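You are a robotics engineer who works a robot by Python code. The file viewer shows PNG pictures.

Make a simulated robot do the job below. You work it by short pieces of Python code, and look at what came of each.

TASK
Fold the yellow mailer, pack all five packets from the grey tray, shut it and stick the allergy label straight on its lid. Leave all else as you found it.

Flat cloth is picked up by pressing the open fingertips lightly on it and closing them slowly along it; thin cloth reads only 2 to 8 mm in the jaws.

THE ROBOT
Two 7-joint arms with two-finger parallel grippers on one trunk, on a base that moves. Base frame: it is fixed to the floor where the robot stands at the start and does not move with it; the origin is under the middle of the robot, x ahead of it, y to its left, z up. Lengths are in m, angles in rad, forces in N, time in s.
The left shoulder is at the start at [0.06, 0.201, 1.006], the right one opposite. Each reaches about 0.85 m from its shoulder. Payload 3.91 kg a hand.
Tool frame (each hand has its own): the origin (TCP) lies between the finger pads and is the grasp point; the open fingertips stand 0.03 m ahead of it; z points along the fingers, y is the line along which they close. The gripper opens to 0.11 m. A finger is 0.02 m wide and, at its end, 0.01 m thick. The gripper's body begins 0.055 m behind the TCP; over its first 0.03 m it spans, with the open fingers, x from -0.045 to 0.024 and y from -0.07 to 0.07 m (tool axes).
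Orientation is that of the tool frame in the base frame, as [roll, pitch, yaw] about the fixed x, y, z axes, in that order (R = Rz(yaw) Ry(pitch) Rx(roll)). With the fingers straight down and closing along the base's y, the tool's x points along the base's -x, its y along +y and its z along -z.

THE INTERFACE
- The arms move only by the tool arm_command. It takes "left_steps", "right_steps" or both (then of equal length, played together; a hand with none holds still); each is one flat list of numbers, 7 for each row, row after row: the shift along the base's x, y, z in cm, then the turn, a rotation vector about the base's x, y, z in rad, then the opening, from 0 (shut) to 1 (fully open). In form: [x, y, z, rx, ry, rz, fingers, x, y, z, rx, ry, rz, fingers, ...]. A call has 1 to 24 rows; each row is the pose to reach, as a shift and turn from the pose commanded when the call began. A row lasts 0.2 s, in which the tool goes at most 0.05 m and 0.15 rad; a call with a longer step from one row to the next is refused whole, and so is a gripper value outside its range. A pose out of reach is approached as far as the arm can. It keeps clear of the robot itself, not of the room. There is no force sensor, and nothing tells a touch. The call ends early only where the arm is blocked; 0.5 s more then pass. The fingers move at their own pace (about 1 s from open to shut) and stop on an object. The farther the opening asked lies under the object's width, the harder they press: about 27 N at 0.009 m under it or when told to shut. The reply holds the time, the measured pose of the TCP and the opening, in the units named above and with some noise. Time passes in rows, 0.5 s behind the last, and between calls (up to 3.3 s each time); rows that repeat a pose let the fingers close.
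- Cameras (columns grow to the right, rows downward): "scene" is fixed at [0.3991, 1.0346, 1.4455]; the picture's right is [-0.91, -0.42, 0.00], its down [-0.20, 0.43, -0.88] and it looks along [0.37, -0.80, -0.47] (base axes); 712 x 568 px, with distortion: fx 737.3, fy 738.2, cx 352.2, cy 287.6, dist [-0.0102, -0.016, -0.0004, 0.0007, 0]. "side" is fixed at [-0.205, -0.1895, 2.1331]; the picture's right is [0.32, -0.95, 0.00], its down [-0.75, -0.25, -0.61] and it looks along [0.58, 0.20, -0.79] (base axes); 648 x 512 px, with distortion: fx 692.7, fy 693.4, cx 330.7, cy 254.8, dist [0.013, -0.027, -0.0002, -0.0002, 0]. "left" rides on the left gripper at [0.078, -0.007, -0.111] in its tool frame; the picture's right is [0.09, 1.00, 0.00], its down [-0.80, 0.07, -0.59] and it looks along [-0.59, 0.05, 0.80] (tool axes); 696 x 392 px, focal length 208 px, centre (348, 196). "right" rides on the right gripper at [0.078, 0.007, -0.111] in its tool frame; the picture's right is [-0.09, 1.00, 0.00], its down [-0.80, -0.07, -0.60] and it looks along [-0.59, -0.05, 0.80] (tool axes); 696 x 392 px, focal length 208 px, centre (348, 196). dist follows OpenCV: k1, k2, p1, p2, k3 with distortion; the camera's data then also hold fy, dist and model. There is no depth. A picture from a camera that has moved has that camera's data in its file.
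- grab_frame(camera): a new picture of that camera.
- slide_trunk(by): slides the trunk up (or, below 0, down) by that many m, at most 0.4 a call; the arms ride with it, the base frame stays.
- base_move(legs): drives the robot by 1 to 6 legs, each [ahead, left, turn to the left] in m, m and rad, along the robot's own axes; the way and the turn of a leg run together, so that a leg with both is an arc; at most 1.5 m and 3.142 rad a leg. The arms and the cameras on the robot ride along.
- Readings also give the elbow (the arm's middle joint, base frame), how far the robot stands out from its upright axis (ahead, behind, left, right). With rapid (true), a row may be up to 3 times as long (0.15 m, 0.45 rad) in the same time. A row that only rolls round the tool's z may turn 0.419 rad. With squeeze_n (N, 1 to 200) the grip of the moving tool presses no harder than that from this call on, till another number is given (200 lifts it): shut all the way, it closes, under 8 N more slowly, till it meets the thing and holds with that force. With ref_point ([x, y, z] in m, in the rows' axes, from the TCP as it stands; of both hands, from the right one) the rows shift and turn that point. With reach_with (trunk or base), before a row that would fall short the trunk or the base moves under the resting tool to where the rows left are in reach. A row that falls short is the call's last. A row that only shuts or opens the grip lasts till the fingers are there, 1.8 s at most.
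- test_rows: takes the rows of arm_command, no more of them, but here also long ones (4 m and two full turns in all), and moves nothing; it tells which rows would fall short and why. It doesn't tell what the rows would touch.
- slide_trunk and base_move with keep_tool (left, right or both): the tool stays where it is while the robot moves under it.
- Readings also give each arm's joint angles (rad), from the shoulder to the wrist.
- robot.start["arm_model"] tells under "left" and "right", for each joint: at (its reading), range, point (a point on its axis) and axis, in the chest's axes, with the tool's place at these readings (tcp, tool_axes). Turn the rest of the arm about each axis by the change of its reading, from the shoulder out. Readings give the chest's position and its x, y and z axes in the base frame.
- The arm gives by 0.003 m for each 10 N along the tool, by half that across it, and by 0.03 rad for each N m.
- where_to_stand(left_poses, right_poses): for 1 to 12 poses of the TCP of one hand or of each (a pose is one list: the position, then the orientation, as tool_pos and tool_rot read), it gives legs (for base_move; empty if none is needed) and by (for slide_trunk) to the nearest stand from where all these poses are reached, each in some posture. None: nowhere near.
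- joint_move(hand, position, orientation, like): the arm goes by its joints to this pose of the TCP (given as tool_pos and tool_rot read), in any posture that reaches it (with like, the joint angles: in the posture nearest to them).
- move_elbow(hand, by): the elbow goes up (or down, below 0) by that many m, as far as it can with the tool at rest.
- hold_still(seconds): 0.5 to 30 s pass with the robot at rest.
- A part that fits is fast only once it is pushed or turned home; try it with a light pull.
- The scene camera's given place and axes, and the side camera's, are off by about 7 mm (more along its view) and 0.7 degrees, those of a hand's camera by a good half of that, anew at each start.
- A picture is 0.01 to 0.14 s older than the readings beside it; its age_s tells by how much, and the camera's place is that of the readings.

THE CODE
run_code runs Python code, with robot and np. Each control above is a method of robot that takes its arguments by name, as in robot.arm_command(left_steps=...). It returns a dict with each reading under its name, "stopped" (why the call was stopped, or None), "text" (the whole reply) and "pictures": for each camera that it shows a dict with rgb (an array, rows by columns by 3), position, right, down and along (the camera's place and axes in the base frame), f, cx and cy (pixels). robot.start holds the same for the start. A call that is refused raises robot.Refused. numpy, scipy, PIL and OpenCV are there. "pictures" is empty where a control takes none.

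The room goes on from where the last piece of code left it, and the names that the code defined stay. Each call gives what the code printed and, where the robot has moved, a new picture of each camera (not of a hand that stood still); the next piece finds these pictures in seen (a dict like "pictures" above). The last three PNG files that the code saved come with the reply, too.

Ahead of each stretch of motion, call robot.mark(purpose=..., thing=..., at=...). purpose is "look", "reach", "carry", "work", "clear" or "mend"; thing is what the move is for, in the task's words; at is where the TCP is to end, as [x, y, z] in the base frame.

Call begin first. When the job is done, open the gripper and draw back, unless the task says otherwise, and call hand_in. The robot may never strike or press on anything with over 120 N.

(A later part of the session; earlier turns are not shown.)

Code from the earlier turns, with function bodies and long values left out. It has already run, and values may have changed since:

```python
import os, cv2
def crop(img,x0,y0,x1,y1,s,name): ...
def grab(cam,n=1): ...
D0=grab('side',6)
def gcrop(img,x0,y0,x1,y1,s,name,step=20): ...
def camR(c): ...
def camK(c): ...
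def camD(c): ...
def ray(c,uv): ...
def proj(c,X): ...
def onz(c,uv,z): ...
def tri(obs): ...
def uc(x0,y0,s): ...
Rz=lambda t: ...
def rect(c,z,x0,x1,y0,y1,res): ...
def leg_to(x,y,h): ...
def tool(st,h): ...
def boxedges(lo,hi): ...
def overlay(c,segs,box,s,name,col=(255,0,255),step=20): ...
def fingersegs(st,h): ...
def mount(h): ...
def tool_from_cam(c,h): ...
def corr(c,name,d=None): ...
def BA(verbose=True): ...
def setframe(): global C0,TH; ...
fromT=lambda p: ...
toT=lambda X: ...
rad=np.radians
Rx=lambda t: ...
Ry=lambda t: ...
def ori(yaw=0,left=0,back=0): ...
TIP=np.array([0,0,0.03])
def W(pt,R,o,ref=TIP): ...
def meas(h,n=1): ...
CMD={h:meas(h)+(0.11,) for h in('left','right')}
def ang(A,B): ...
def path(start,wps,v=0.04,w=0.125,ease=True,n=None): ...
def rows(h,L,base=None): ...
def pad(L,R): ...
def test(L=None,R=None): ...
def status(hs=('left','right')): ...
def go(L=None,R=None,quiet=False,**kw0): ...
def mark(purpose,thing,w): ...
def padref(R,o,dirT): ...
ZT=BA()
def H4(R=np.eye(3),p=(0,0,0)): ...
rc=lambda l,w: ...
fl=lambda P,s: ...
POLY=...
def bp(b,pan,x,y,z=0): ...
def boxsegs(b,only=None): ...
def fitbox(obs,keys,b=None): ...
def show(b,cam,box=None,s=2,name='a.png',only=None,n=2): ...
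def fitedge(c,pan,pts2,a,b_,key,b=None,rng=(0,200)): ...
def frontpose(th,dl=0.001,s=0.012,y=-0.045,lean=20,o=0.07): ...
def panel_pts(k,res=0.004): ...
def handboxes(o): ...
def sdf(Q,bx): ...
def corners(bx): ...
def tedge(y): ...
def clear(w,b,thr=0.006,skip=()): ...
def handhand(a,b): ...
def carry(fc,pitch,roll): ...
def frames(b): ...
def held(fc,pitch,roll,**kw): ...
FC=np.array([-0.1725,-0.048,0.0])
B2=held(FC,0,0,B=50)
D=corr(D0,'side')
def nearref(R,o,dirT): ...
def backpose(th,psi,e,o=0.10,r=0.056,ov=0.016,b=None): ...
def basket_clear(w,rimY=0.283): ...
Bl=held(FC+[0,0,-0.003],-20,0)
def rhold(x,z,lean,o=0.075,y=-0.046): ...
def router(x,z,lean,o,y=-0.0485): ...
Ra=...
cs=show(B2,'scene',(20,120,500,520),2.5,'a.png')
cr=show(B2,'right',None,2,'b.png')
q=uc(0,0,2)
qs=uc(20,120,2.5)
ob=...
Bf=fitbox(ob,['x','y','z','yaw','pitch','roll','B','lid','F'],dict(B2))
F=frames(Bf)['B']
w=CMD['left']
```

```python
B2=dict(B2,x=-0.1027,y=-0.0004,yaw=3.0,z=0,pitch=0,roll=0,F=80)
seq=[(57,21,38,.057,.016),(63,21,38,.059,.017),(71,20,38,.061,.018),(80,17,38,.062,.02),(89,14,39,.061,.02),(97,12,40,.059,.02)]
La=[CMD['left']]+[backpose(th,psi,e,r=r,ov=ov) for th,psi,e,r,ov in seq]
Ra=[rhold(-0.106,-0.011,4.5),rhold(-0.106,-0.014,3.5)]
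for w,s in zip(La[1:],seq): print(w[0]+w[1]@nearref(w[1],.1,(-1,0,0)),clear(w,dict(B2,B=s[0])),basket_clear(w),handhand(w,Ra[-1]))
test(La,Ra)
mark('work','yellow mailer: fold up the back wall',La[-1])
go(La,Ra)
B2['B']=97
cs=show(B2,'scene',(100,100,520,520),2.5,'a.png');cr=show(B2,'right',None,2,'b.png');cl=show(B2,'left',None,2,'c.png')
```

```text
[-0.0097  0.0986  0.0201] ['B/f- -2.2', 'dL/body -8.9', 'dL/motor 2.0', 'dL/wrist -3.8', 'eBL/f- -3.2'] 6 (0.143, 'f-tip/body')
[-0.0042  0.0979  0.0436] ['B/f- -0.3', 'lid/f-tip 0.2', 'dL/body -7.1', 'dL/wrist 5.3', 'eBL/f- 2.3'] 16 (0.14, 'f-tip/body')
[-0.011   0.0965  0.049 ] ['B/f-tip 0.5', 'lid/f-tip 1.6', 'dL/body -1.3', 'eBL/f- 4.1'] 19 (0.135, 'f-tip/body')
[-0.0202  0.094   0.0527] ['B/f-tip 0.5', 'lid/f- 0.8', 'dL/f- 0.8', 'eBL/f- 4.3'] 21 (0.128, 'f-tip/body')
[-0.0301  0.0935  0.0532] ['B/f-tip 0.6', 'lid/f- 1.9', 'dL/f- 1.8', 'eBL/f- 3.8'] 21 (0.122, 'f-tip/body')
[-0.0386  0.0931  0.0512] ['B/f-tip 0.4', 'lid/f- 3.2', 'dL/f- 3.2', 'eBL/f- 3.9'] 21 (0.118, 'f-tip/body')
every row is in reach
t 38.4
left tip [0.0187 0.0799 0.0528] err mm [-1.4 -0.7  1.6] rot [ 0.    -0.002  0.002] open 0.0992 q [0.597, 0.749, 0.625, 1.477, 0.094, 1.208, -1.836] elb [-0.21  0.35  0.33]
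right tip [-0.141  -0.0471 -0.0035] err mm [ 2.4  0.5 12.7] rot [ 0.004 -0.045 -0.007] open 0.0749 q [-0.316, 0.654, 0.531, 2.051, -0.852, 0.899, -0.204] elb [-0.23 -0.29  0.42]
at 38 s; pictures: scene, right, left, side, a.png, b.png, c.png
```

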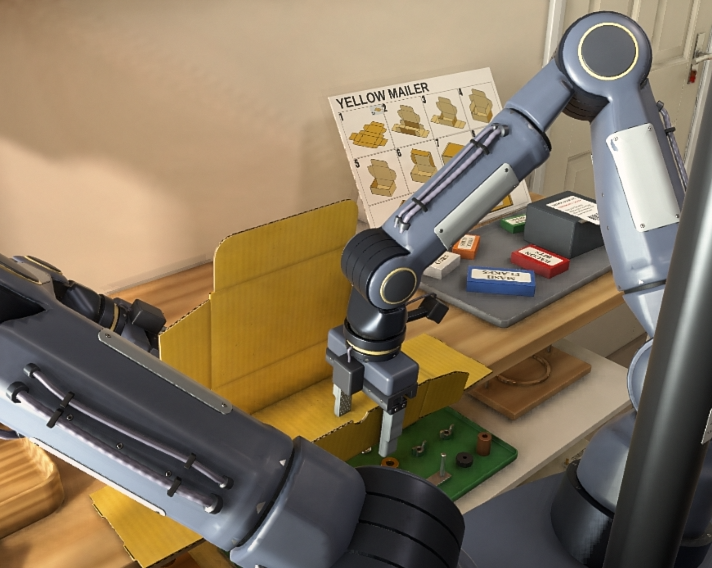

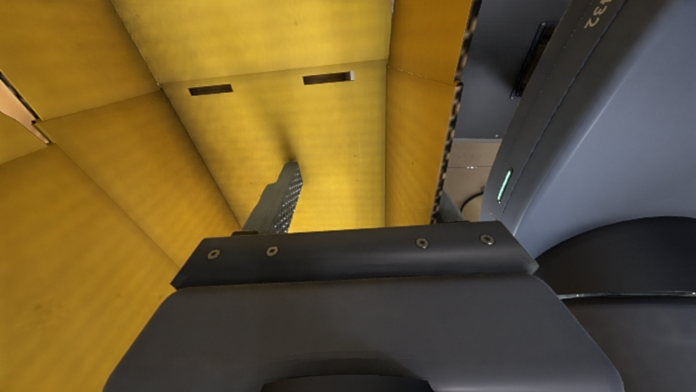

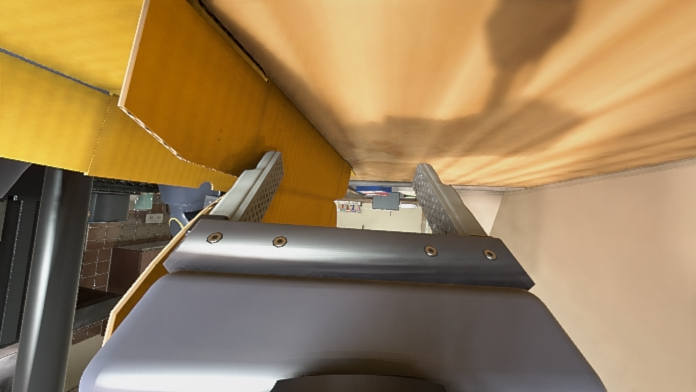

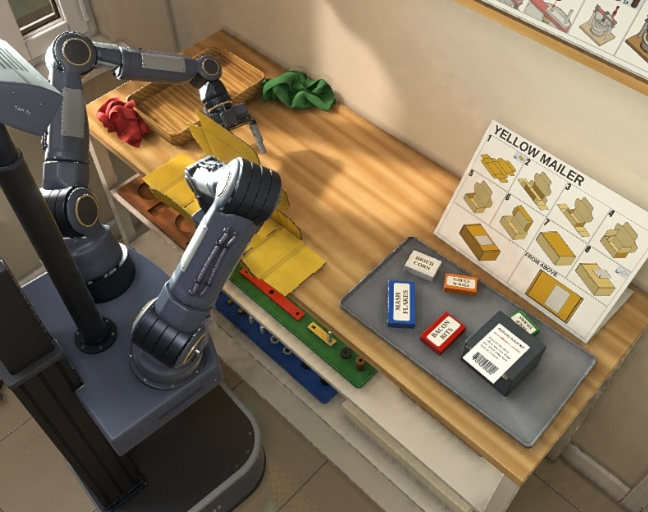

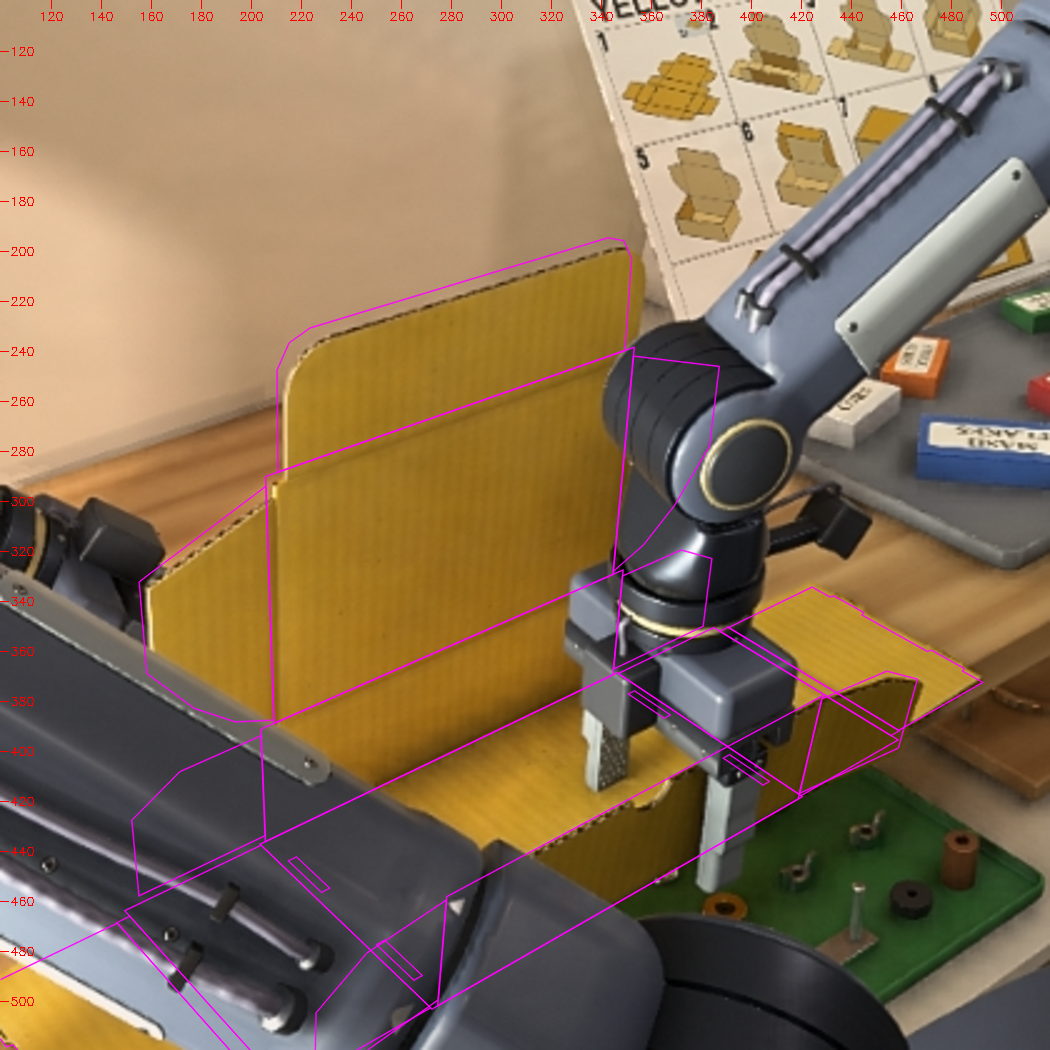

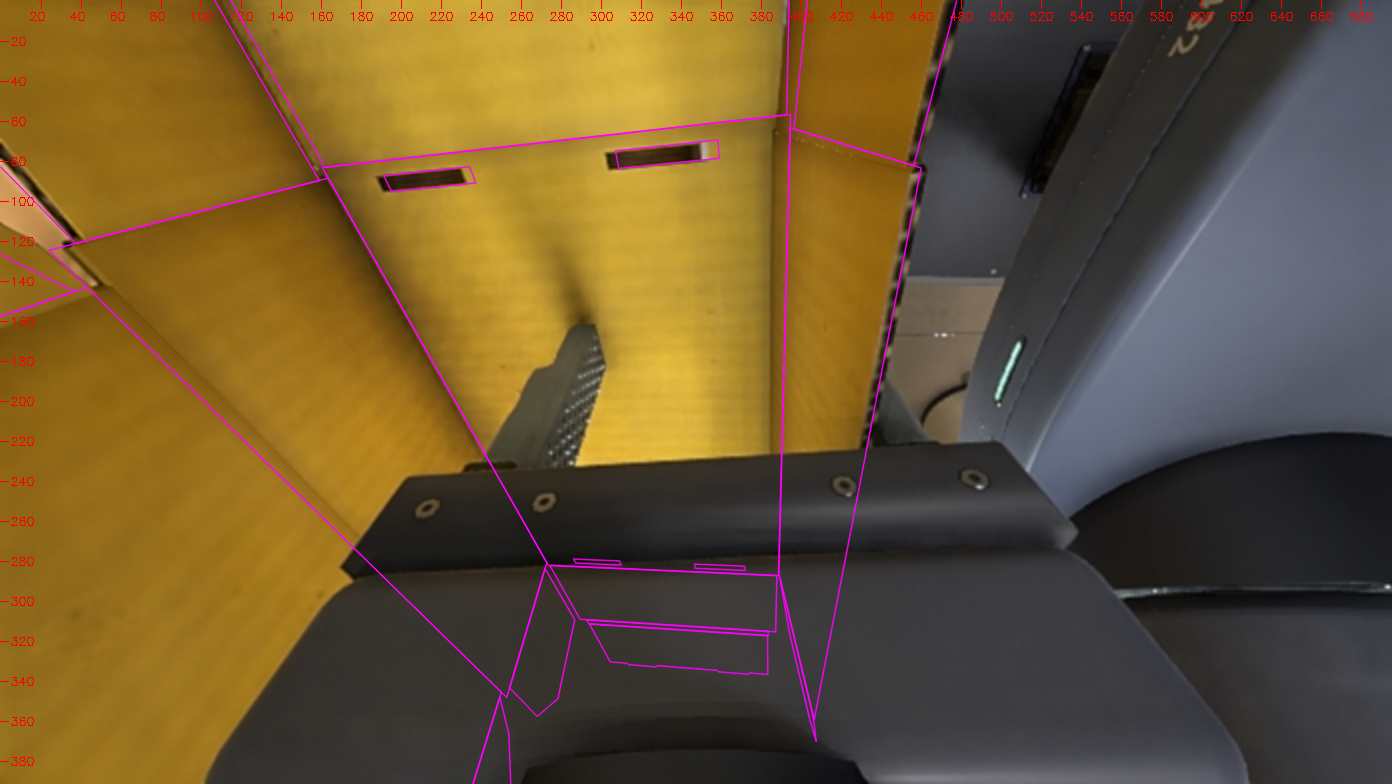

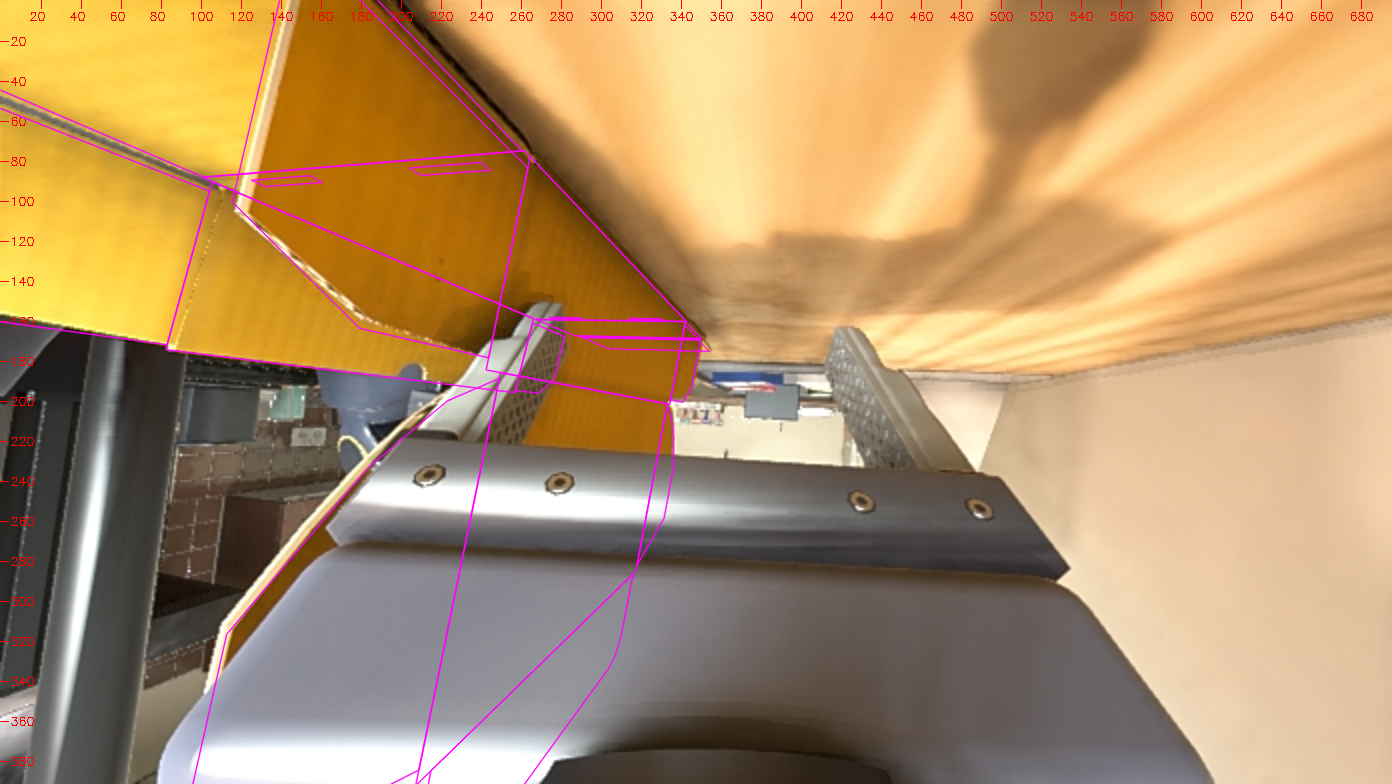

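```python
T2=0.00125
def frames(b):
    B=H4(Rz(rad(b['yaw']))@Rx(rad(b.get('roll',0)))@Ry(rad(b.get('pitch',0))),(b['x'],b['y'],b.get('z',0)));f={'base':B}
    ch=lambda M,p,d,a:M@H4(Rz(rad(d)),(p[0],p[1],-T2))@H4(Ry(-rad(a)))@H4(p=(0,0,T2))
    f['F']=ch(B,(-0.072,0,0),180,b['F']);f['B']=ch(B,(0.072,0,0),0,b['B'])
    f['lid']=ch(f['B'],(0.072,0,0),0,b['lid']);f['tuck']=ch(f['lid'],(0.138,0,0),0,b['tuck'])
    for n,s in(('L',1),('R',-1)):
        f['d'+n]=ch(f['lid'],(0,s*0.103,0),s*90,b['d'+n])
        f['eB'+n]=ch(f['B'],(0,s*0.110,0),s*90,b['eB'+n]);f['eF'+n]=ch(f['F'],(0,-s*0.110,0),-s*90,b['eF'+n])
        f['o'+n]=ch(B,(0,s*0.113,0),s*90,b['o'+n]);f['s'+n]=ch(f['o'+n],(0.072,0,0),0,b['s'+n]);f['i'+n]=ch(f['s'+n],(0.0065,0,0),0,b['i'+n])
    return f
B2.update(x=-0.1017,F=77)
def rw(x,y,z,lean,o): return W((x,y,z),Rz(rad(3))@ori(90,back=lean),o)
H0=CMD['right']
Ra=[H0]*4+[rw(-0.146,-0.047,0.004,6,0.07),rw(-0.160,-0.065,0.022,10,0.045),rw(-0.166,-0.105,0.03,12,0.035),rw(-0.164,-0.15,0.03,12,0.035),rw(-0.160,-0.193,0.03,10,0.04),rw(-0.135,-0.222,0.03,6,0.055),rw(-0.10,-0.228,0.022,2,0.06),rw(-0.085,-0.228,0.006,0,0.06),rw(-0.085,-0.228,-0.004,0,0.06),rw(-0.085,-0.228,-0.009,0,0.06)]
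ths=[105,113,120,126,127,129,131,134,137,142,148,154,160,164,167]
def lpose(th): return backpose(th,np.interp(th,[97,130,165],[12,9,7]),np.interp(th,[97,130,165],[40,47,54]),r=np.interp(th,[97,130,165],[.059,.054,.054]),ov=0.022)
La=[lpose(t) for t in ths]
for i,t in enumerate(ths):
    w=Ra[min(i,len(Ra)-1)]
    lid=[l for l in range(0,-60,-2) if not [s for s in clear(w,dict(B2,B=t,lid=l),thr=0) if s.split('/')[0] in('lid','tuck','dR')]][0]
    print(t,'lid',lid,clear(w,dict(B2,B=t,lid=lid),thr=0.003),'|',clear(La[i],dict(B2,B=t,lid=min(lid,151-t))),basket_clear(La[i]),handhand(La[i],w))
test(La,Ra)
```

```text
105 lid 0 ['base/f-tip -4.7', 'F/f+car -2.4', 'F/body -2.0', 'table/f-tip -11.6'] | ['B/f-tip 0.5', 'lid/f-tip 0.7', 'dL/f- 5.3'] 35 (0.111, 'f-tip/body')
113 lid -8 ['base/f-tip -4.7', 'F/f+car -2.4', 'F/body -2.0', 'tuck/joint 0.6', 'table/f-tip -11.6'] | ['B/f-tip 0.4', 'lid/f-tip 2.9'] 36 (0.109, 'f-tip/body')
120 lid -18 ['base/f-tip -4.7', 'F/f+car -2.4', 'F/body -2.0', 'tuck/joint 2.9', 'table/f-tip -11.6'] | ['B/f-tip 0.3', 'lid/f-tip 5.0'] 36 (0.107, 'f-tip/body')
126 lid -26 ['base/f-tip -4.7', 'F/f+car -2.4', 'F/body -2.0', 'table/f-tip -11.6'] | ['B/f-tip 0.6'] 36 (0.106, 'f-tip/body')
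127 lid -24 ['F/f+ -0.4'] | ['B/f-tip 0.6'] 36 (0.112, 'f-tip/body')
129 lid -18 ['tuck/joint 2.6'] | ['B/f-tip 0.8'] 36 (0.142, 'f-tip/body')
131 lid -16 ['tuck/joint 0.3'] | ['B/f-tip 0.9'] 36 (0.184, 'f-tip/body')
134 lid -20 ['eFR/f+ 2.8'] | ['B/f-tip 1.0'] 36 (0.219, 'f-tip/motor')
137 lid -2 ['dR/body 0.1', 'dR/motor 1.6', 'eFR/f+tip 2.3'] | ['B/f-tip 1.0'] 36 (0.254, 'f-tip/motor')
142 lid 0 [] | ['B/f-tip 1.1'] 36 (0.273, 'f-tip/motor')
148 lid 0 [] | ['B/f-tip 1.2'] 36 (0.271, 'f-tip/motor')
154 lid 0 [] | ['B/f-tip 1.3'] 35 (0.268, 'f-tip/motor')
160 lid 0 ['iR/f+tip -4.0', 'table/f+tip -1.6', 'table/f-tip -1.6'] | ['B/f-tip 1.3'] 35 (0.267, 'f-tip/motor')
164 lid 0 ['iR/f+tip -5.5', 'table/f+tip -6.6', 'table/f-tip -6.6'] | ['B/f-tip 1.2'] 35 (0.267, 'f-tip/motor')
167 lid 0 ['iR/f+tip -5.5', 'table/f+tip -6.6', 'table/f-tip -6.6'] | ['B/f-tip 1.2'] 34 (0.267, 'f-tip/motor')
every row is in reach
at 38 s; pictures: scene, side
```

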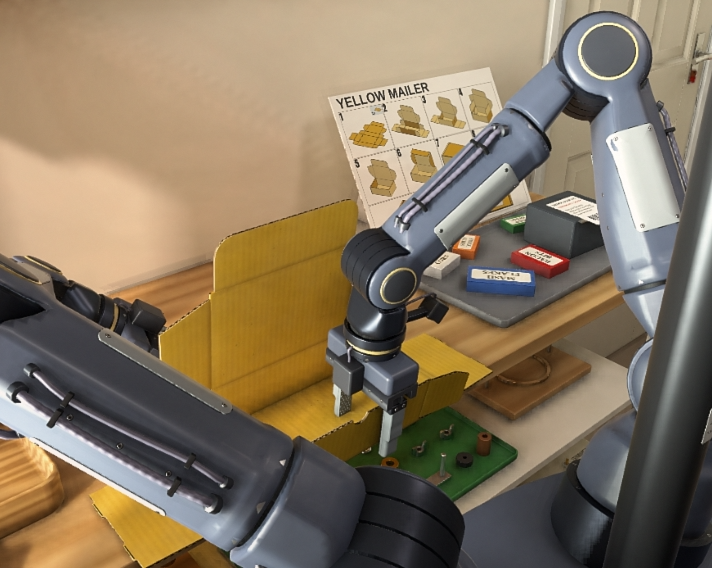

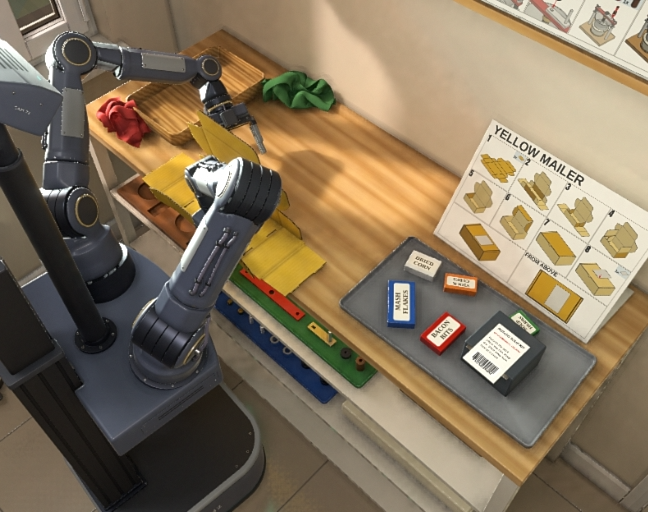

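```python
mark('work','yellow mailer: crease the back wall',La[-1])
go(La,Ra)
B2.update(B=164,lid=-13)
cs=show(B2,'scene',(100,250,560,568),2.5,'a.png');cr=show(B2,'right',None,2,'b.png');cl=show(B2,'left',None,2,'c.png')
```

```text
t 41.6
left tip [-0.0267  0.0801  0.0334] err mm [ 1.8 -1.1 15.4] rot [-0.015  0.038  0.006] open 0.0979 q [0.539, 0.567, 0.552, 1.74, 0.005, 1.0, -1.677] elb [-0.25  0.33  0.38]
right tip [-0.0853 -0.228  -0.0001] err mm [-0.3 -0.   8.9] rot [ 0.002 -0.     0.002] open 0.0604 q [0.155, 0.452, 0.421, 2.005, -0.667, 0.927, -0.96] elb [-0.28 -0.38  0.42]
at 44 s; pictures: scene, right, left, side, a.png, b.png, c.png
```

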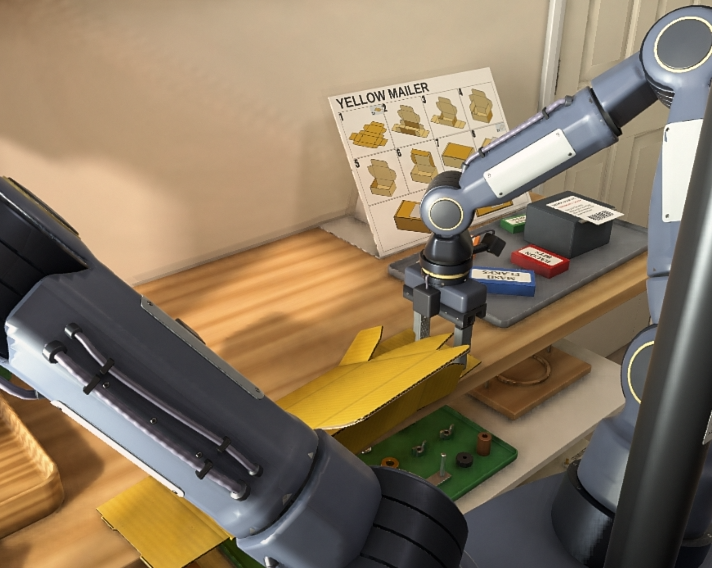

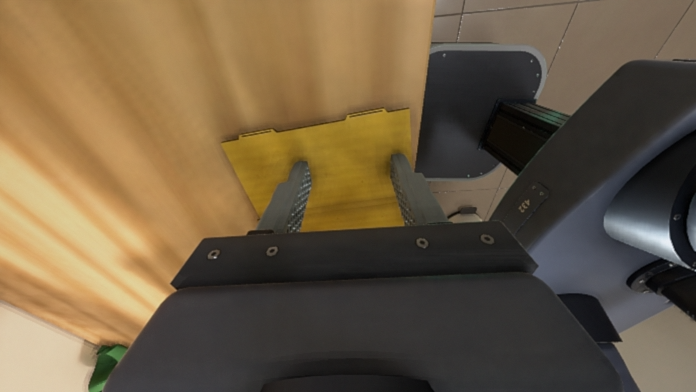

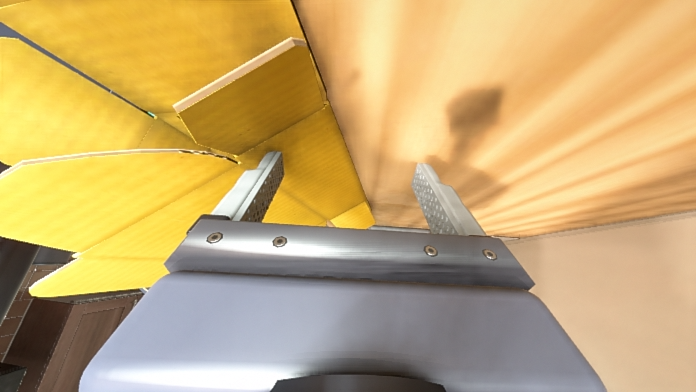

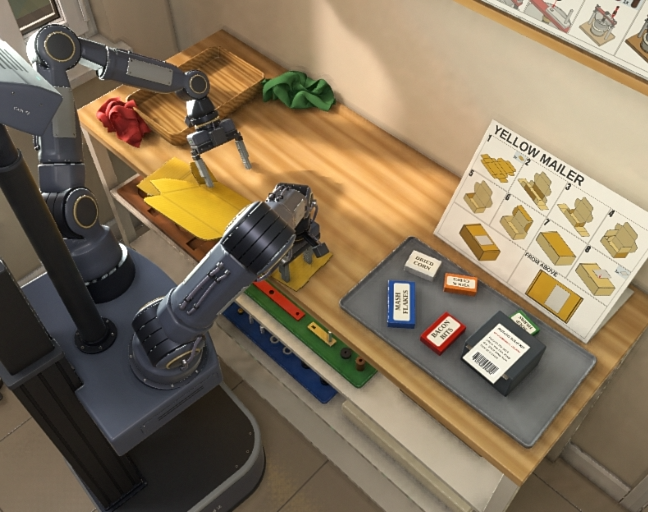

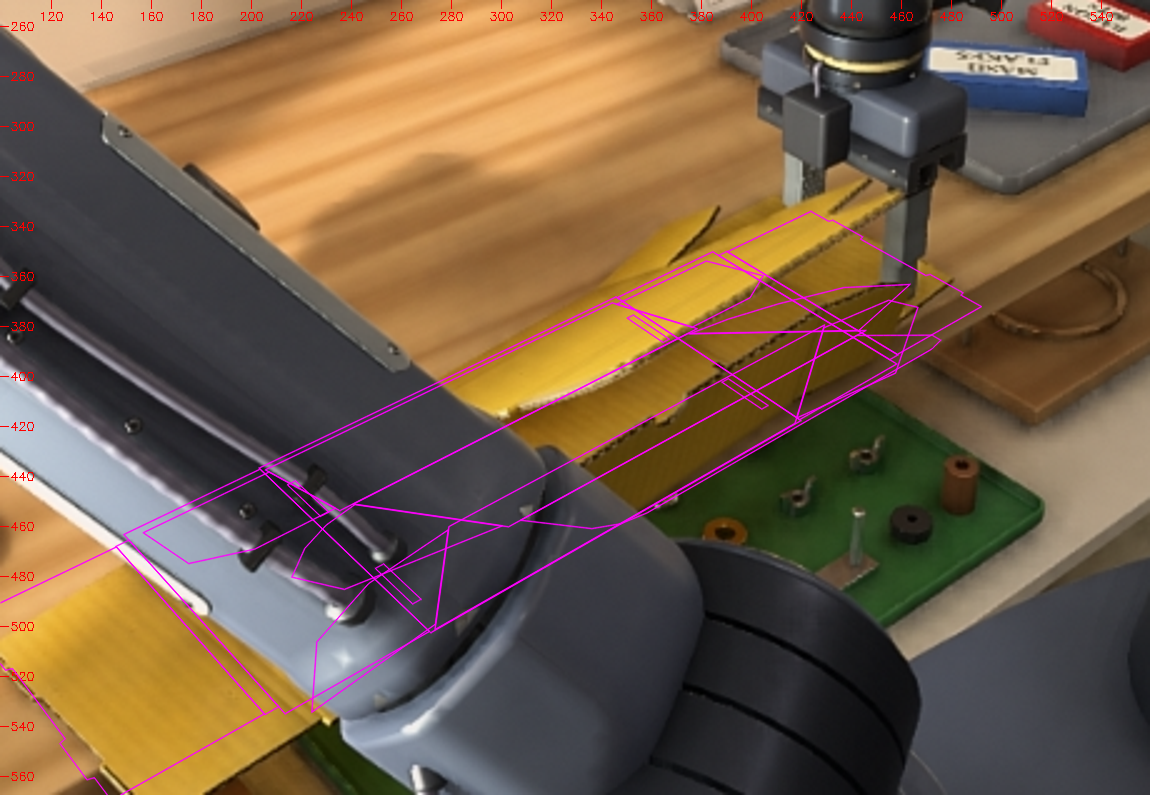

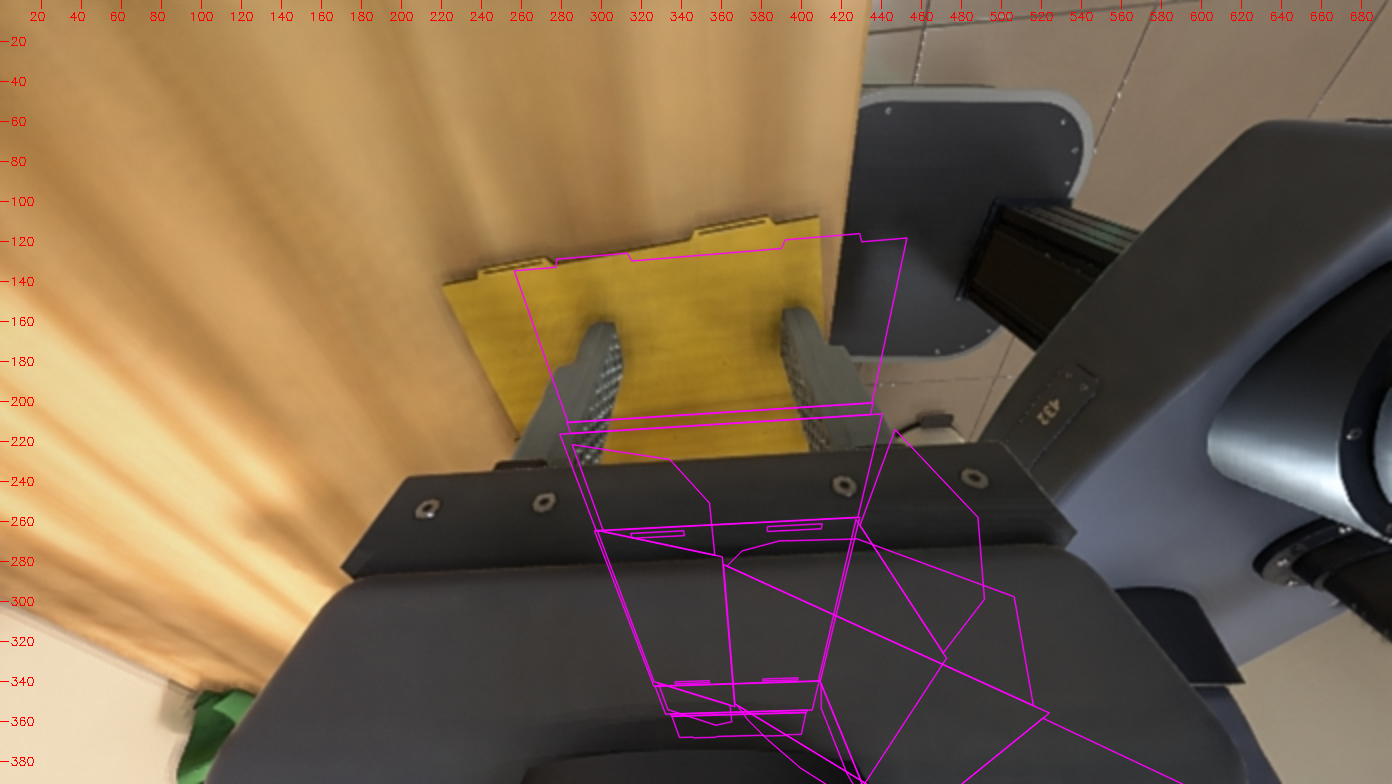

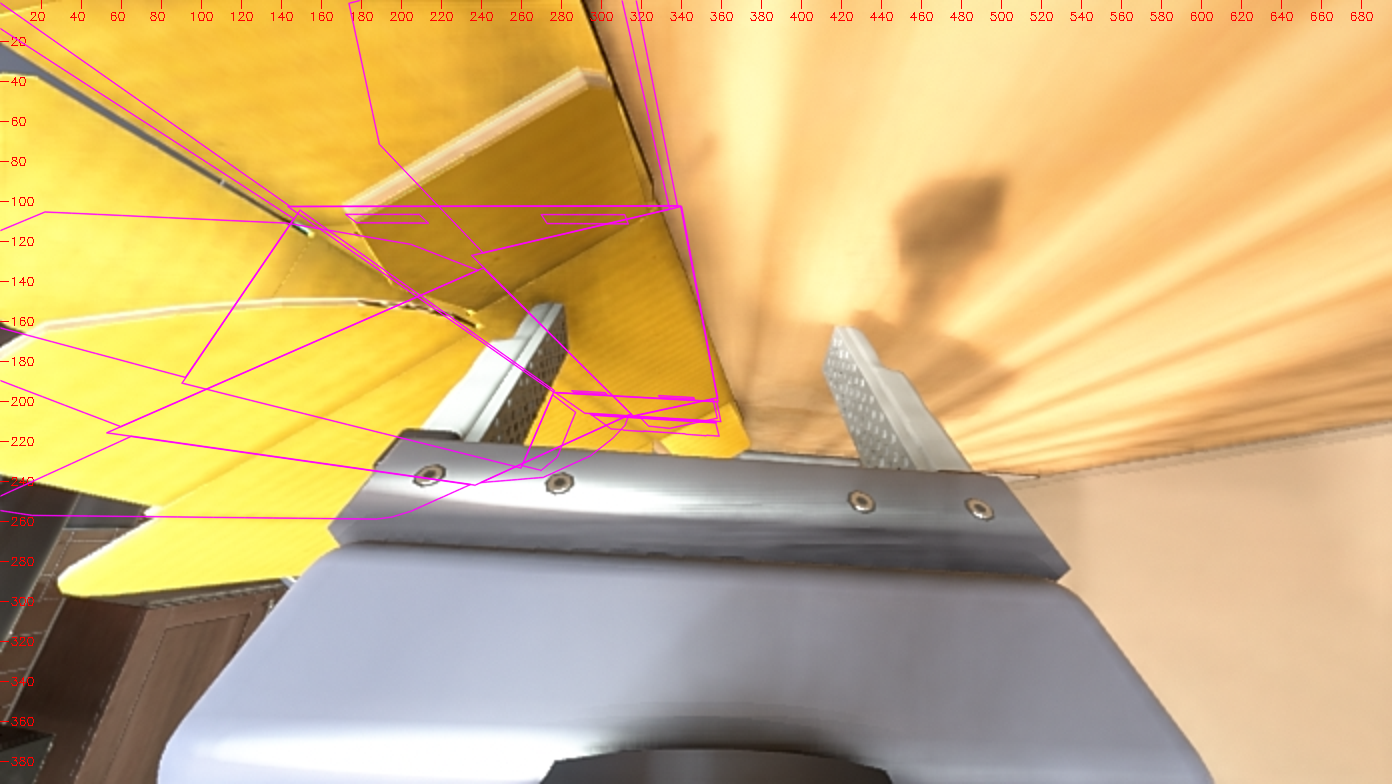

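```python
q=uc(0,0,2);qs=uc(100,250,2.5)
ob=[(cr,('iR',.0683,.0655),q(443,285)),(cr,('iR',.0683,-.0655),q(819,218)),(cl,('base',-.0733,.1105),q(311,232)),(cl,('lid',0.002,.103,-0.0025),q(478,325)),(cs,('oL',.072,.071),qs(331,722)),(cl,('eBL',.067,-.004),q(583,72)),(cl,('eBL',.067,-.052),q(345,210))]
B3=fitbox(ob,['x','y','yaw','B','eBL'],dict(B2,B=148,lid=0,eBL=-25))
B2.update(x=B3['x'],y=B3['y'],yaw=B3['yaw'],lid=0)
La=[lpose(t) for t in(148,138,124,110,97)]+[backpose(84,14,40,r=.058,ov=.022),backpose(72,18,40,r=.057,ov=.02),backpose(62,20,40,r=.056,ov=.018)]
print([basket_clear(w) for w in La],La[0][0]-CMD['left'][0]);test(La)
mark('clear','yellow mailer: back wall',La[-1])
go(La)
B2.update(B=75)
cs=show(B2,'scene',(60,120,560,568),2.2,'a.png');cd=show(B2,'side',(120,80,380,320),4,'b.png');cl=show(B2,'left',None,2,'c.png')
```

```text
{'x': -0.0993, 'y': -0.0053, 'yaw': 8.7681, 'B': 149.8091, 'eBL': -26.4801} res [-2.2 -0.   0.8 -3.  -2.7  1.  -2.7 -0.6  0.8 -0.6  2.9 -0.5 -1.2 -0.4]
[38, 38, 37, 36, 20, 20, 19, 15] [ 0.0001 -0.0026  0.0157]
every row is in reach
t 47.7
left tip [0.0419 0.0821 0.0409] err mm [-2.5  1.3  1. ] rot [ 0.     0.002 -0.001] open 0.0998 q [0.515, 0.885, 0.604, 1.262, 0.016, 1.381, -1.881] elb [-0.17  0.34  0.3 ]
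right tip [-0.0844 -0.2278  0.001 ] err mm [ 0.6  0.2 10. ] rot [0.    0.001 0.008] open 0.0604 q [0.155, 0.449, 0.422, 2.005, -0.667, 0.93, -0.963] elb [-0.28 -0.39  0.42]
at 48 s; pictures: scene, left, side, a.png, b.png, c.png
```

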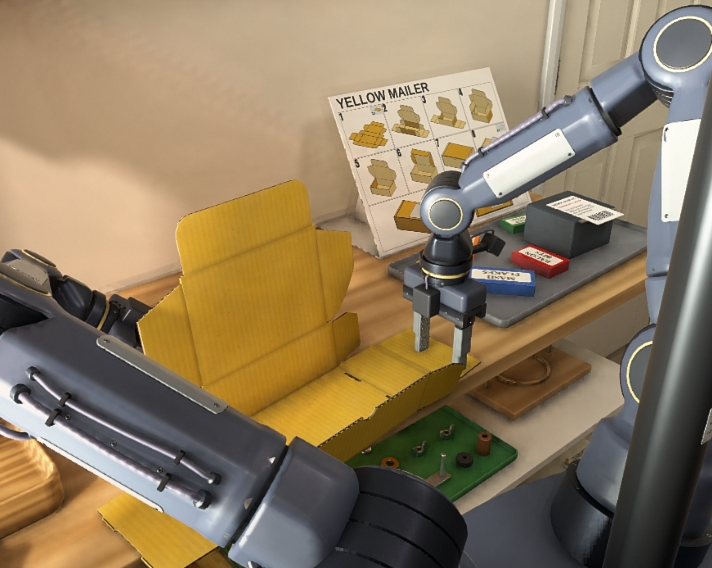

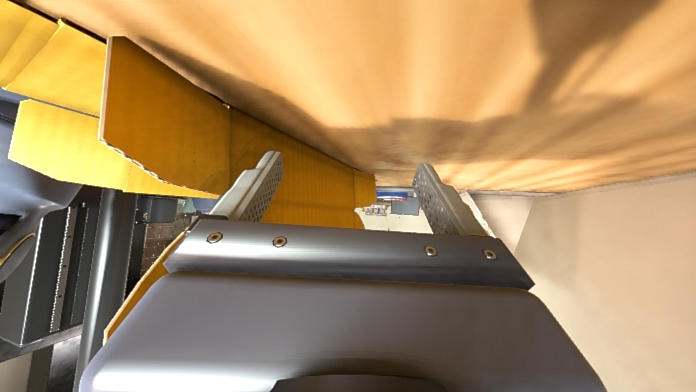

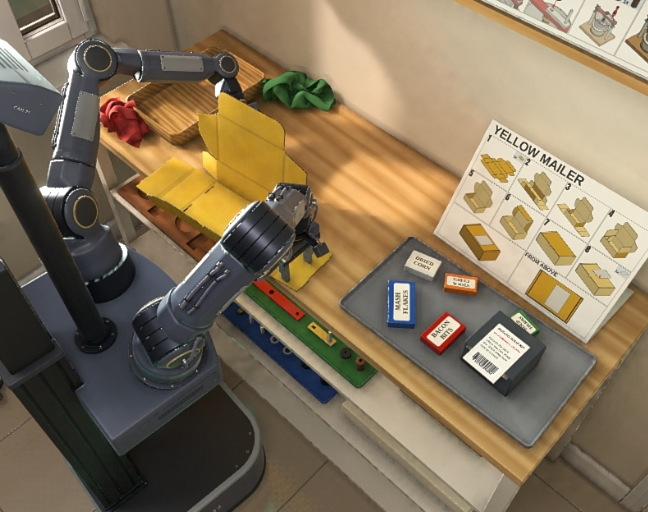

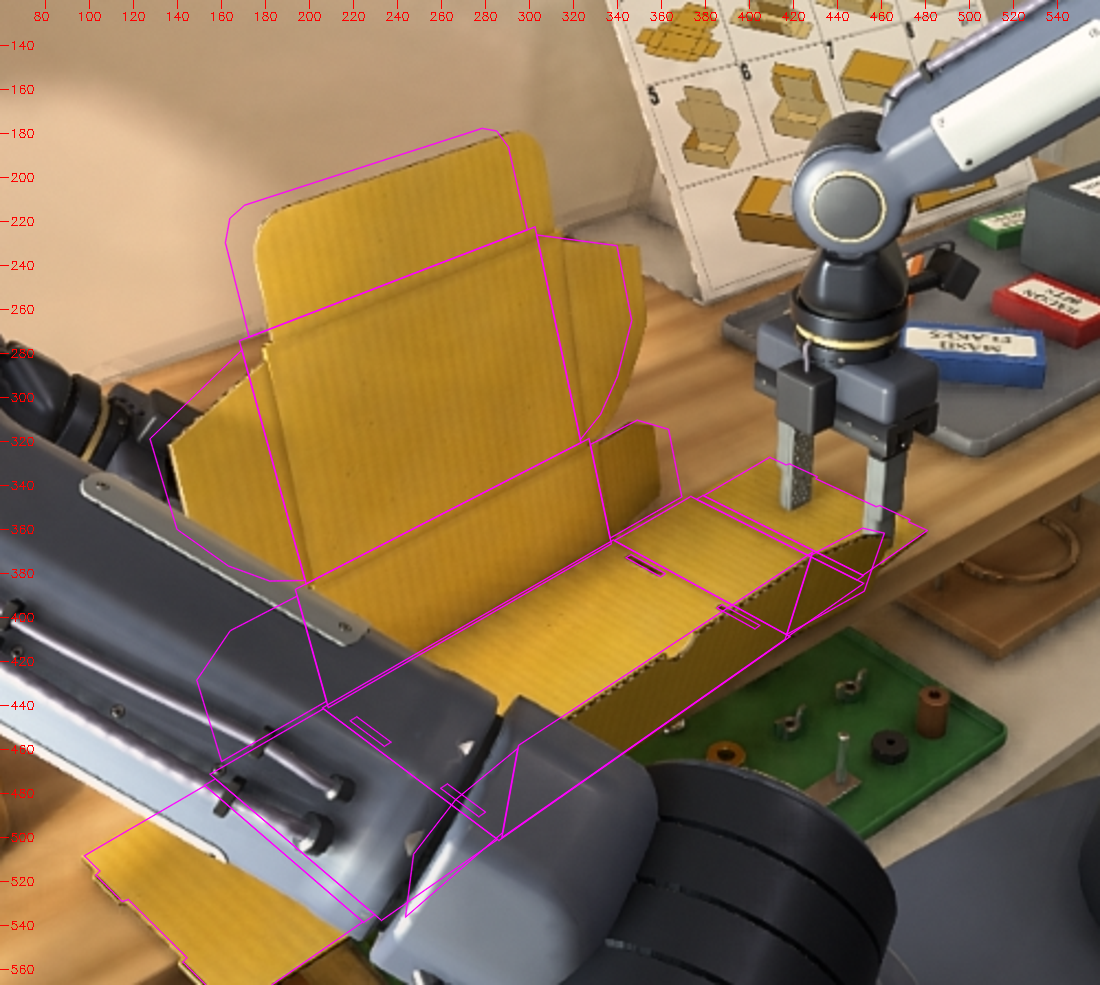

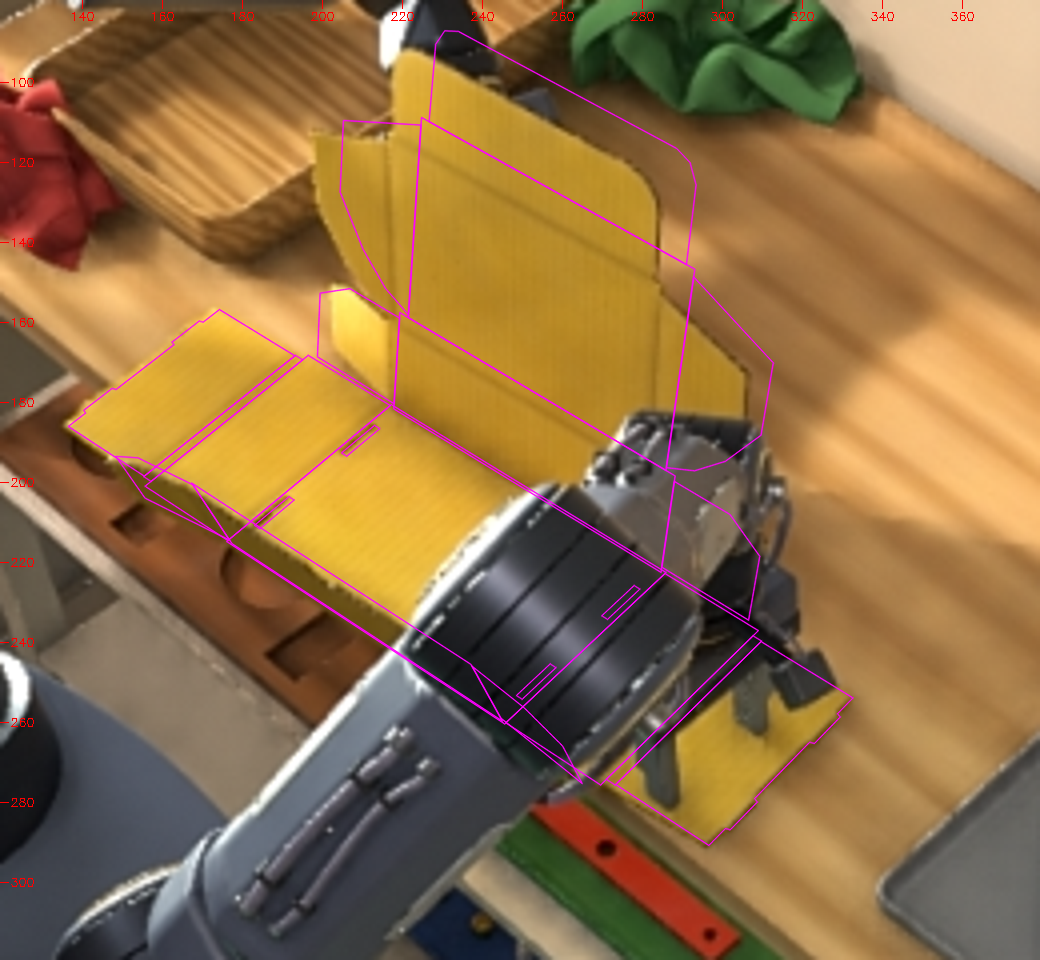

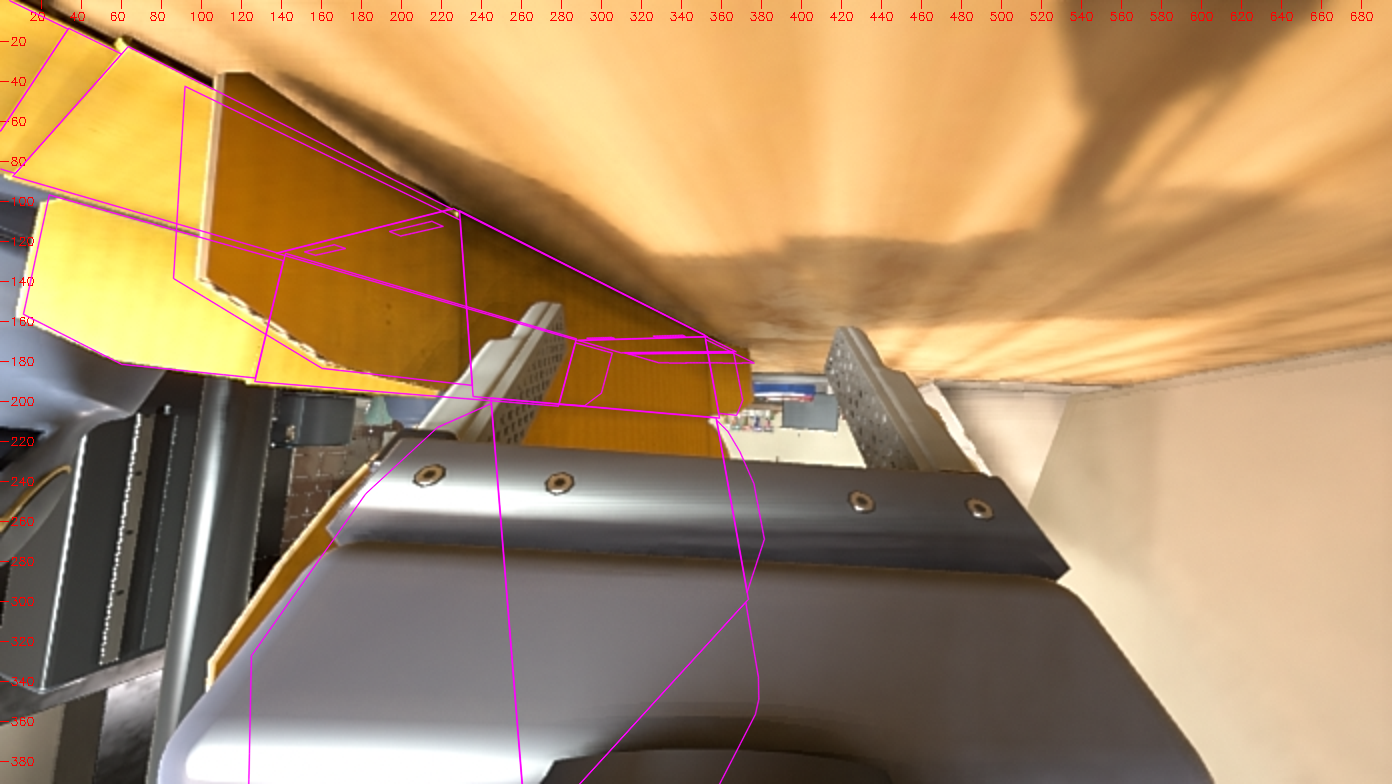

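```python
q=uc(0,0,2);qs=uc(60,120,2.2);qd=uc(120,80,4)
ob=[(cl,('base',.0728,.1105),q(457,212)),(cl,('eBL',.067,-.004),q(220,73)),(cl,('eBL',.067,-.052),q(198,277)),(cl,('F',.070,-.110),q(254,383)),(cl,('eFL',.067,.052),q(18,320)),
(cs,('lid',.138,.103),qs(265,345)),(cs,('lid',.138,-.103),qs(565,230)),(cs,('dL',.061,-.108),qs(170,446)),(cs,('dR',.061,.108),qs(638,246)),(cs,('eBR',.067,.052),qs(656,425)),(cs,('lid',.002,-.103),qs(586,443)),
(cs,('iL',.0683,-.0655),qs(84,857)),(cs,('iR',.0683,.0655),qs(769,459)),(cs,('base',.0378,-.1068),qs(644,565)),(cs,('eFR',.067,-.052),qs(888,537)),
(cd,('iL',.0683,.0655),qd(66,427)),(cd,('iR',.0683,-.0655),qd(708,846)),(cd,('lid',.138,.103),qd(389,138)),(cd,('lid',.138,-.103),qd(659,284)),(cd,('base',.0378,.1068),qd(360,441)),(cd,('base',-.0378,.1068),qd(275,513))]
B2=fitbox(ob,['x','y','yaw','B','lid','F','eBL','eBR','eFL','eFR','dL','dR'],B2)
BX=dict(B2)
def RB(b=None): return Rz(rad((b or BX)['yaw']))
def handdir(az,e,roll=0):
    "hand axis toward azimuth az (deg from +X, box frame) at elevation e, camera underneath/outward"
    return Rz(rad(az-90))@ori(-90,left=90-e)@Rz(rad(roll))
def fingerpts(o,which=(1,-1),zmin=-0.04):
    G=[]
    for s in which:
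        for z in np.arange(0.03,zmin,-0.002):
            t=0.01 if z>0.005 else 0.014
            G+=[[x,s*(o/2+y),z] for x in(-.01,.01) for y in(0,t)]
    return np.array(G)
def touch(b,pan,x,y,R,o,which=(1,-1),gap=0.0,side=-1):
    "tip centre of the finger(s) at (x,y) of the panel, shifted along its normal until they just touch its outer face"
    F=frames(b)[pan];ref=np.array([0,0 if len(which)==2 else which[0]*(o/2+.005),0.03])
    w=W((F@[x,y,0,1])[:3],R,o,ref);Q=(fingerpts(o,which)@R.T+w[0]-F[:3,3])@F[:3,:3]
    Pl=np.float32(np.array(POLY[pan])*1000);Q=Q[[cv2.pointPolygonTest(Pl,(float(a*1000),float(c*1000)),True)>-1 for a,c,_ in Q]]
    d=Q[:,2].max()+0.0025+gap if side<0 else Q[:,2].min()-gap
    return (w[0]-d*F[:3,2],R,o)
def earB(s,phi,az,e,r=0.048,h=0.02,gap=0,wall=None,roll=0):
    n='eB'+('L' if s>0 else'R');b=dict(BX,**{n:phi});b['B']=wall or BX['B']
    return touch(b,n,r,-s*h,RB()@handdir(s*az,e,roll),0.0,gap=gap),b
seqB=[(-10,72,44,.048,.026,.006),(10,78,45,.048,.024,0),(32,86,46,.048,.022,0),(55,97,48,.048,.02,0),(78,112,51,.048,.02,0),(100,128,55,.048,.02,0),(120,143,59,.048,.02,0),(138,155,62,.048,.02,0),(153,163,64,.048,.02,0),(166,168,65,.048,.02,0)]
RHOLD=W(bp(BX,'base',0.008,-0.045,-0.0075),RB()@ori(90,left=-13),0.06)
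for a in seqB:
    w,b=earB(1,*a,wall=np.interp(a[0],[0,60,120,166],[86,84,79,74]));print(a[0],np.round(w[0]+w[1]@TIP,3),clear(w,b),basket_clear(w),handhand(w,RHOLD))
print(clear(RHOLD,BX))
```

```text
{'x': -0.1004, 'y': -0.0055, 'yaw': 8.5901, 'B': 82.8427, 'lid': -1.7546, 'F': 78.3437, 'eBL': -12.2962, 'eBR': -15.6736, 'eFL': -2.1232, 'eFR': -7.9402, 'dL': -2.3085, 'dR': -4.4009} res [ 1.7 -0.1 -0.9 -3.4 -0.6 -0.9  0.2 -0.6  2.4 -1.9  0.8  1.  -0.1  0.2  0.2 -0.3 -0.1  0.9 -0.1  0.6  3.3 -0.   0.4 -0.8  1.2 -0.6  1.4  0.4  0.4 -0.4  0.3
 -0.2 -0.5  0.3  0.5 -1.1  1.4  1.1 -0.1  0.  -0.5 -0. ]
-10 [-0.022  0.162  0.023] [] -16 (0.192, 'f+tip/motor')
10 [-0.046  0.164  0.022] ['eBL/f-tip 0.9'] -14 (0.19, 'f+tip/motor')
32 [-0.064  0.16   0.022] ['eBL/f-tip 0.1'] -11 (0.184, 'f-tip/motor')
55 [-0.08   0.148  0.022] ['eBL/f-tip 1.0'] -5 (0.172, 'f-tip/motor')
78 [-0.09   0.131  0.024] ['eBL/f-tip 0.8'] 6 (0.154, 'f-tip/motor')
100 [-0.091  0.112  0.027] ['eBL/f-tip 1.2'] 47 (0.125, 'body/motor')
120 [-0.086  0.095  0.028] ['eBL/f-tip 1.0'] 98 (0.086, 'body/motor')
138 [-0.076  0.081  0.027] ['eBL/f-tip 0.7'] 131 (0.058, 'body/motor')
153 [-0.065  0.073  0.026] ['eBL/f-tip 1.0'] 146 (0.042, 'body/motor')
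166 [-0.053  0.068  0.024] ['eBL/f+tip 1.1'] 154 (0.032, 'body/motor')
['base/f+tip -5.2', 'table/f+tip -7.3', 'table/f-tip -7.3']
at 48 s; pictures: none, as the robot has not moved
```

```python
Dn=grab('side',4);q=uc(80,30,6);gcrop(Dn['rgb'],80,30,290,170,6,'a.png')
def redc(img):
    a=img.astype(int);m=(a[...,0]>1.9*a[...,1])&(a[...,0]>50)&(a[...,2]>0.6*a[...,1]);m[160:]=0;m[:,200:]=0;m[:70]=0;m[:,:80]=0
    ys,xs=np.nonzero(m);return xs.mean(),ys.mean(),len(xs)
for im in(D0,Dn):
    r_=redc(im['rgb']);print(r_,toT(onz(D,r_[:2],ZT+0.025)))
print([toT(onz(D,uc(120,80,4)(*uv),ZT+0.047)) for uv in[(205,212),(300,170),(380,125)]])
```

```text
(np.float64(135.90011037527594), np.float64(106.2373068432671), 1812) [-0.0473  0.4689  0.0249]
(np.float64(123.56877323420075), np.float64(120.89739776951673), 1345) [-0.1043  0.4417  0.0249]
[array([-0.0507,  0.2951,  0.0469]), array([0.0177, 0.2853, 0.0469]), array([0.0826, 0.2845, 0.0469])]
at 48 s; pictures: a.png
```

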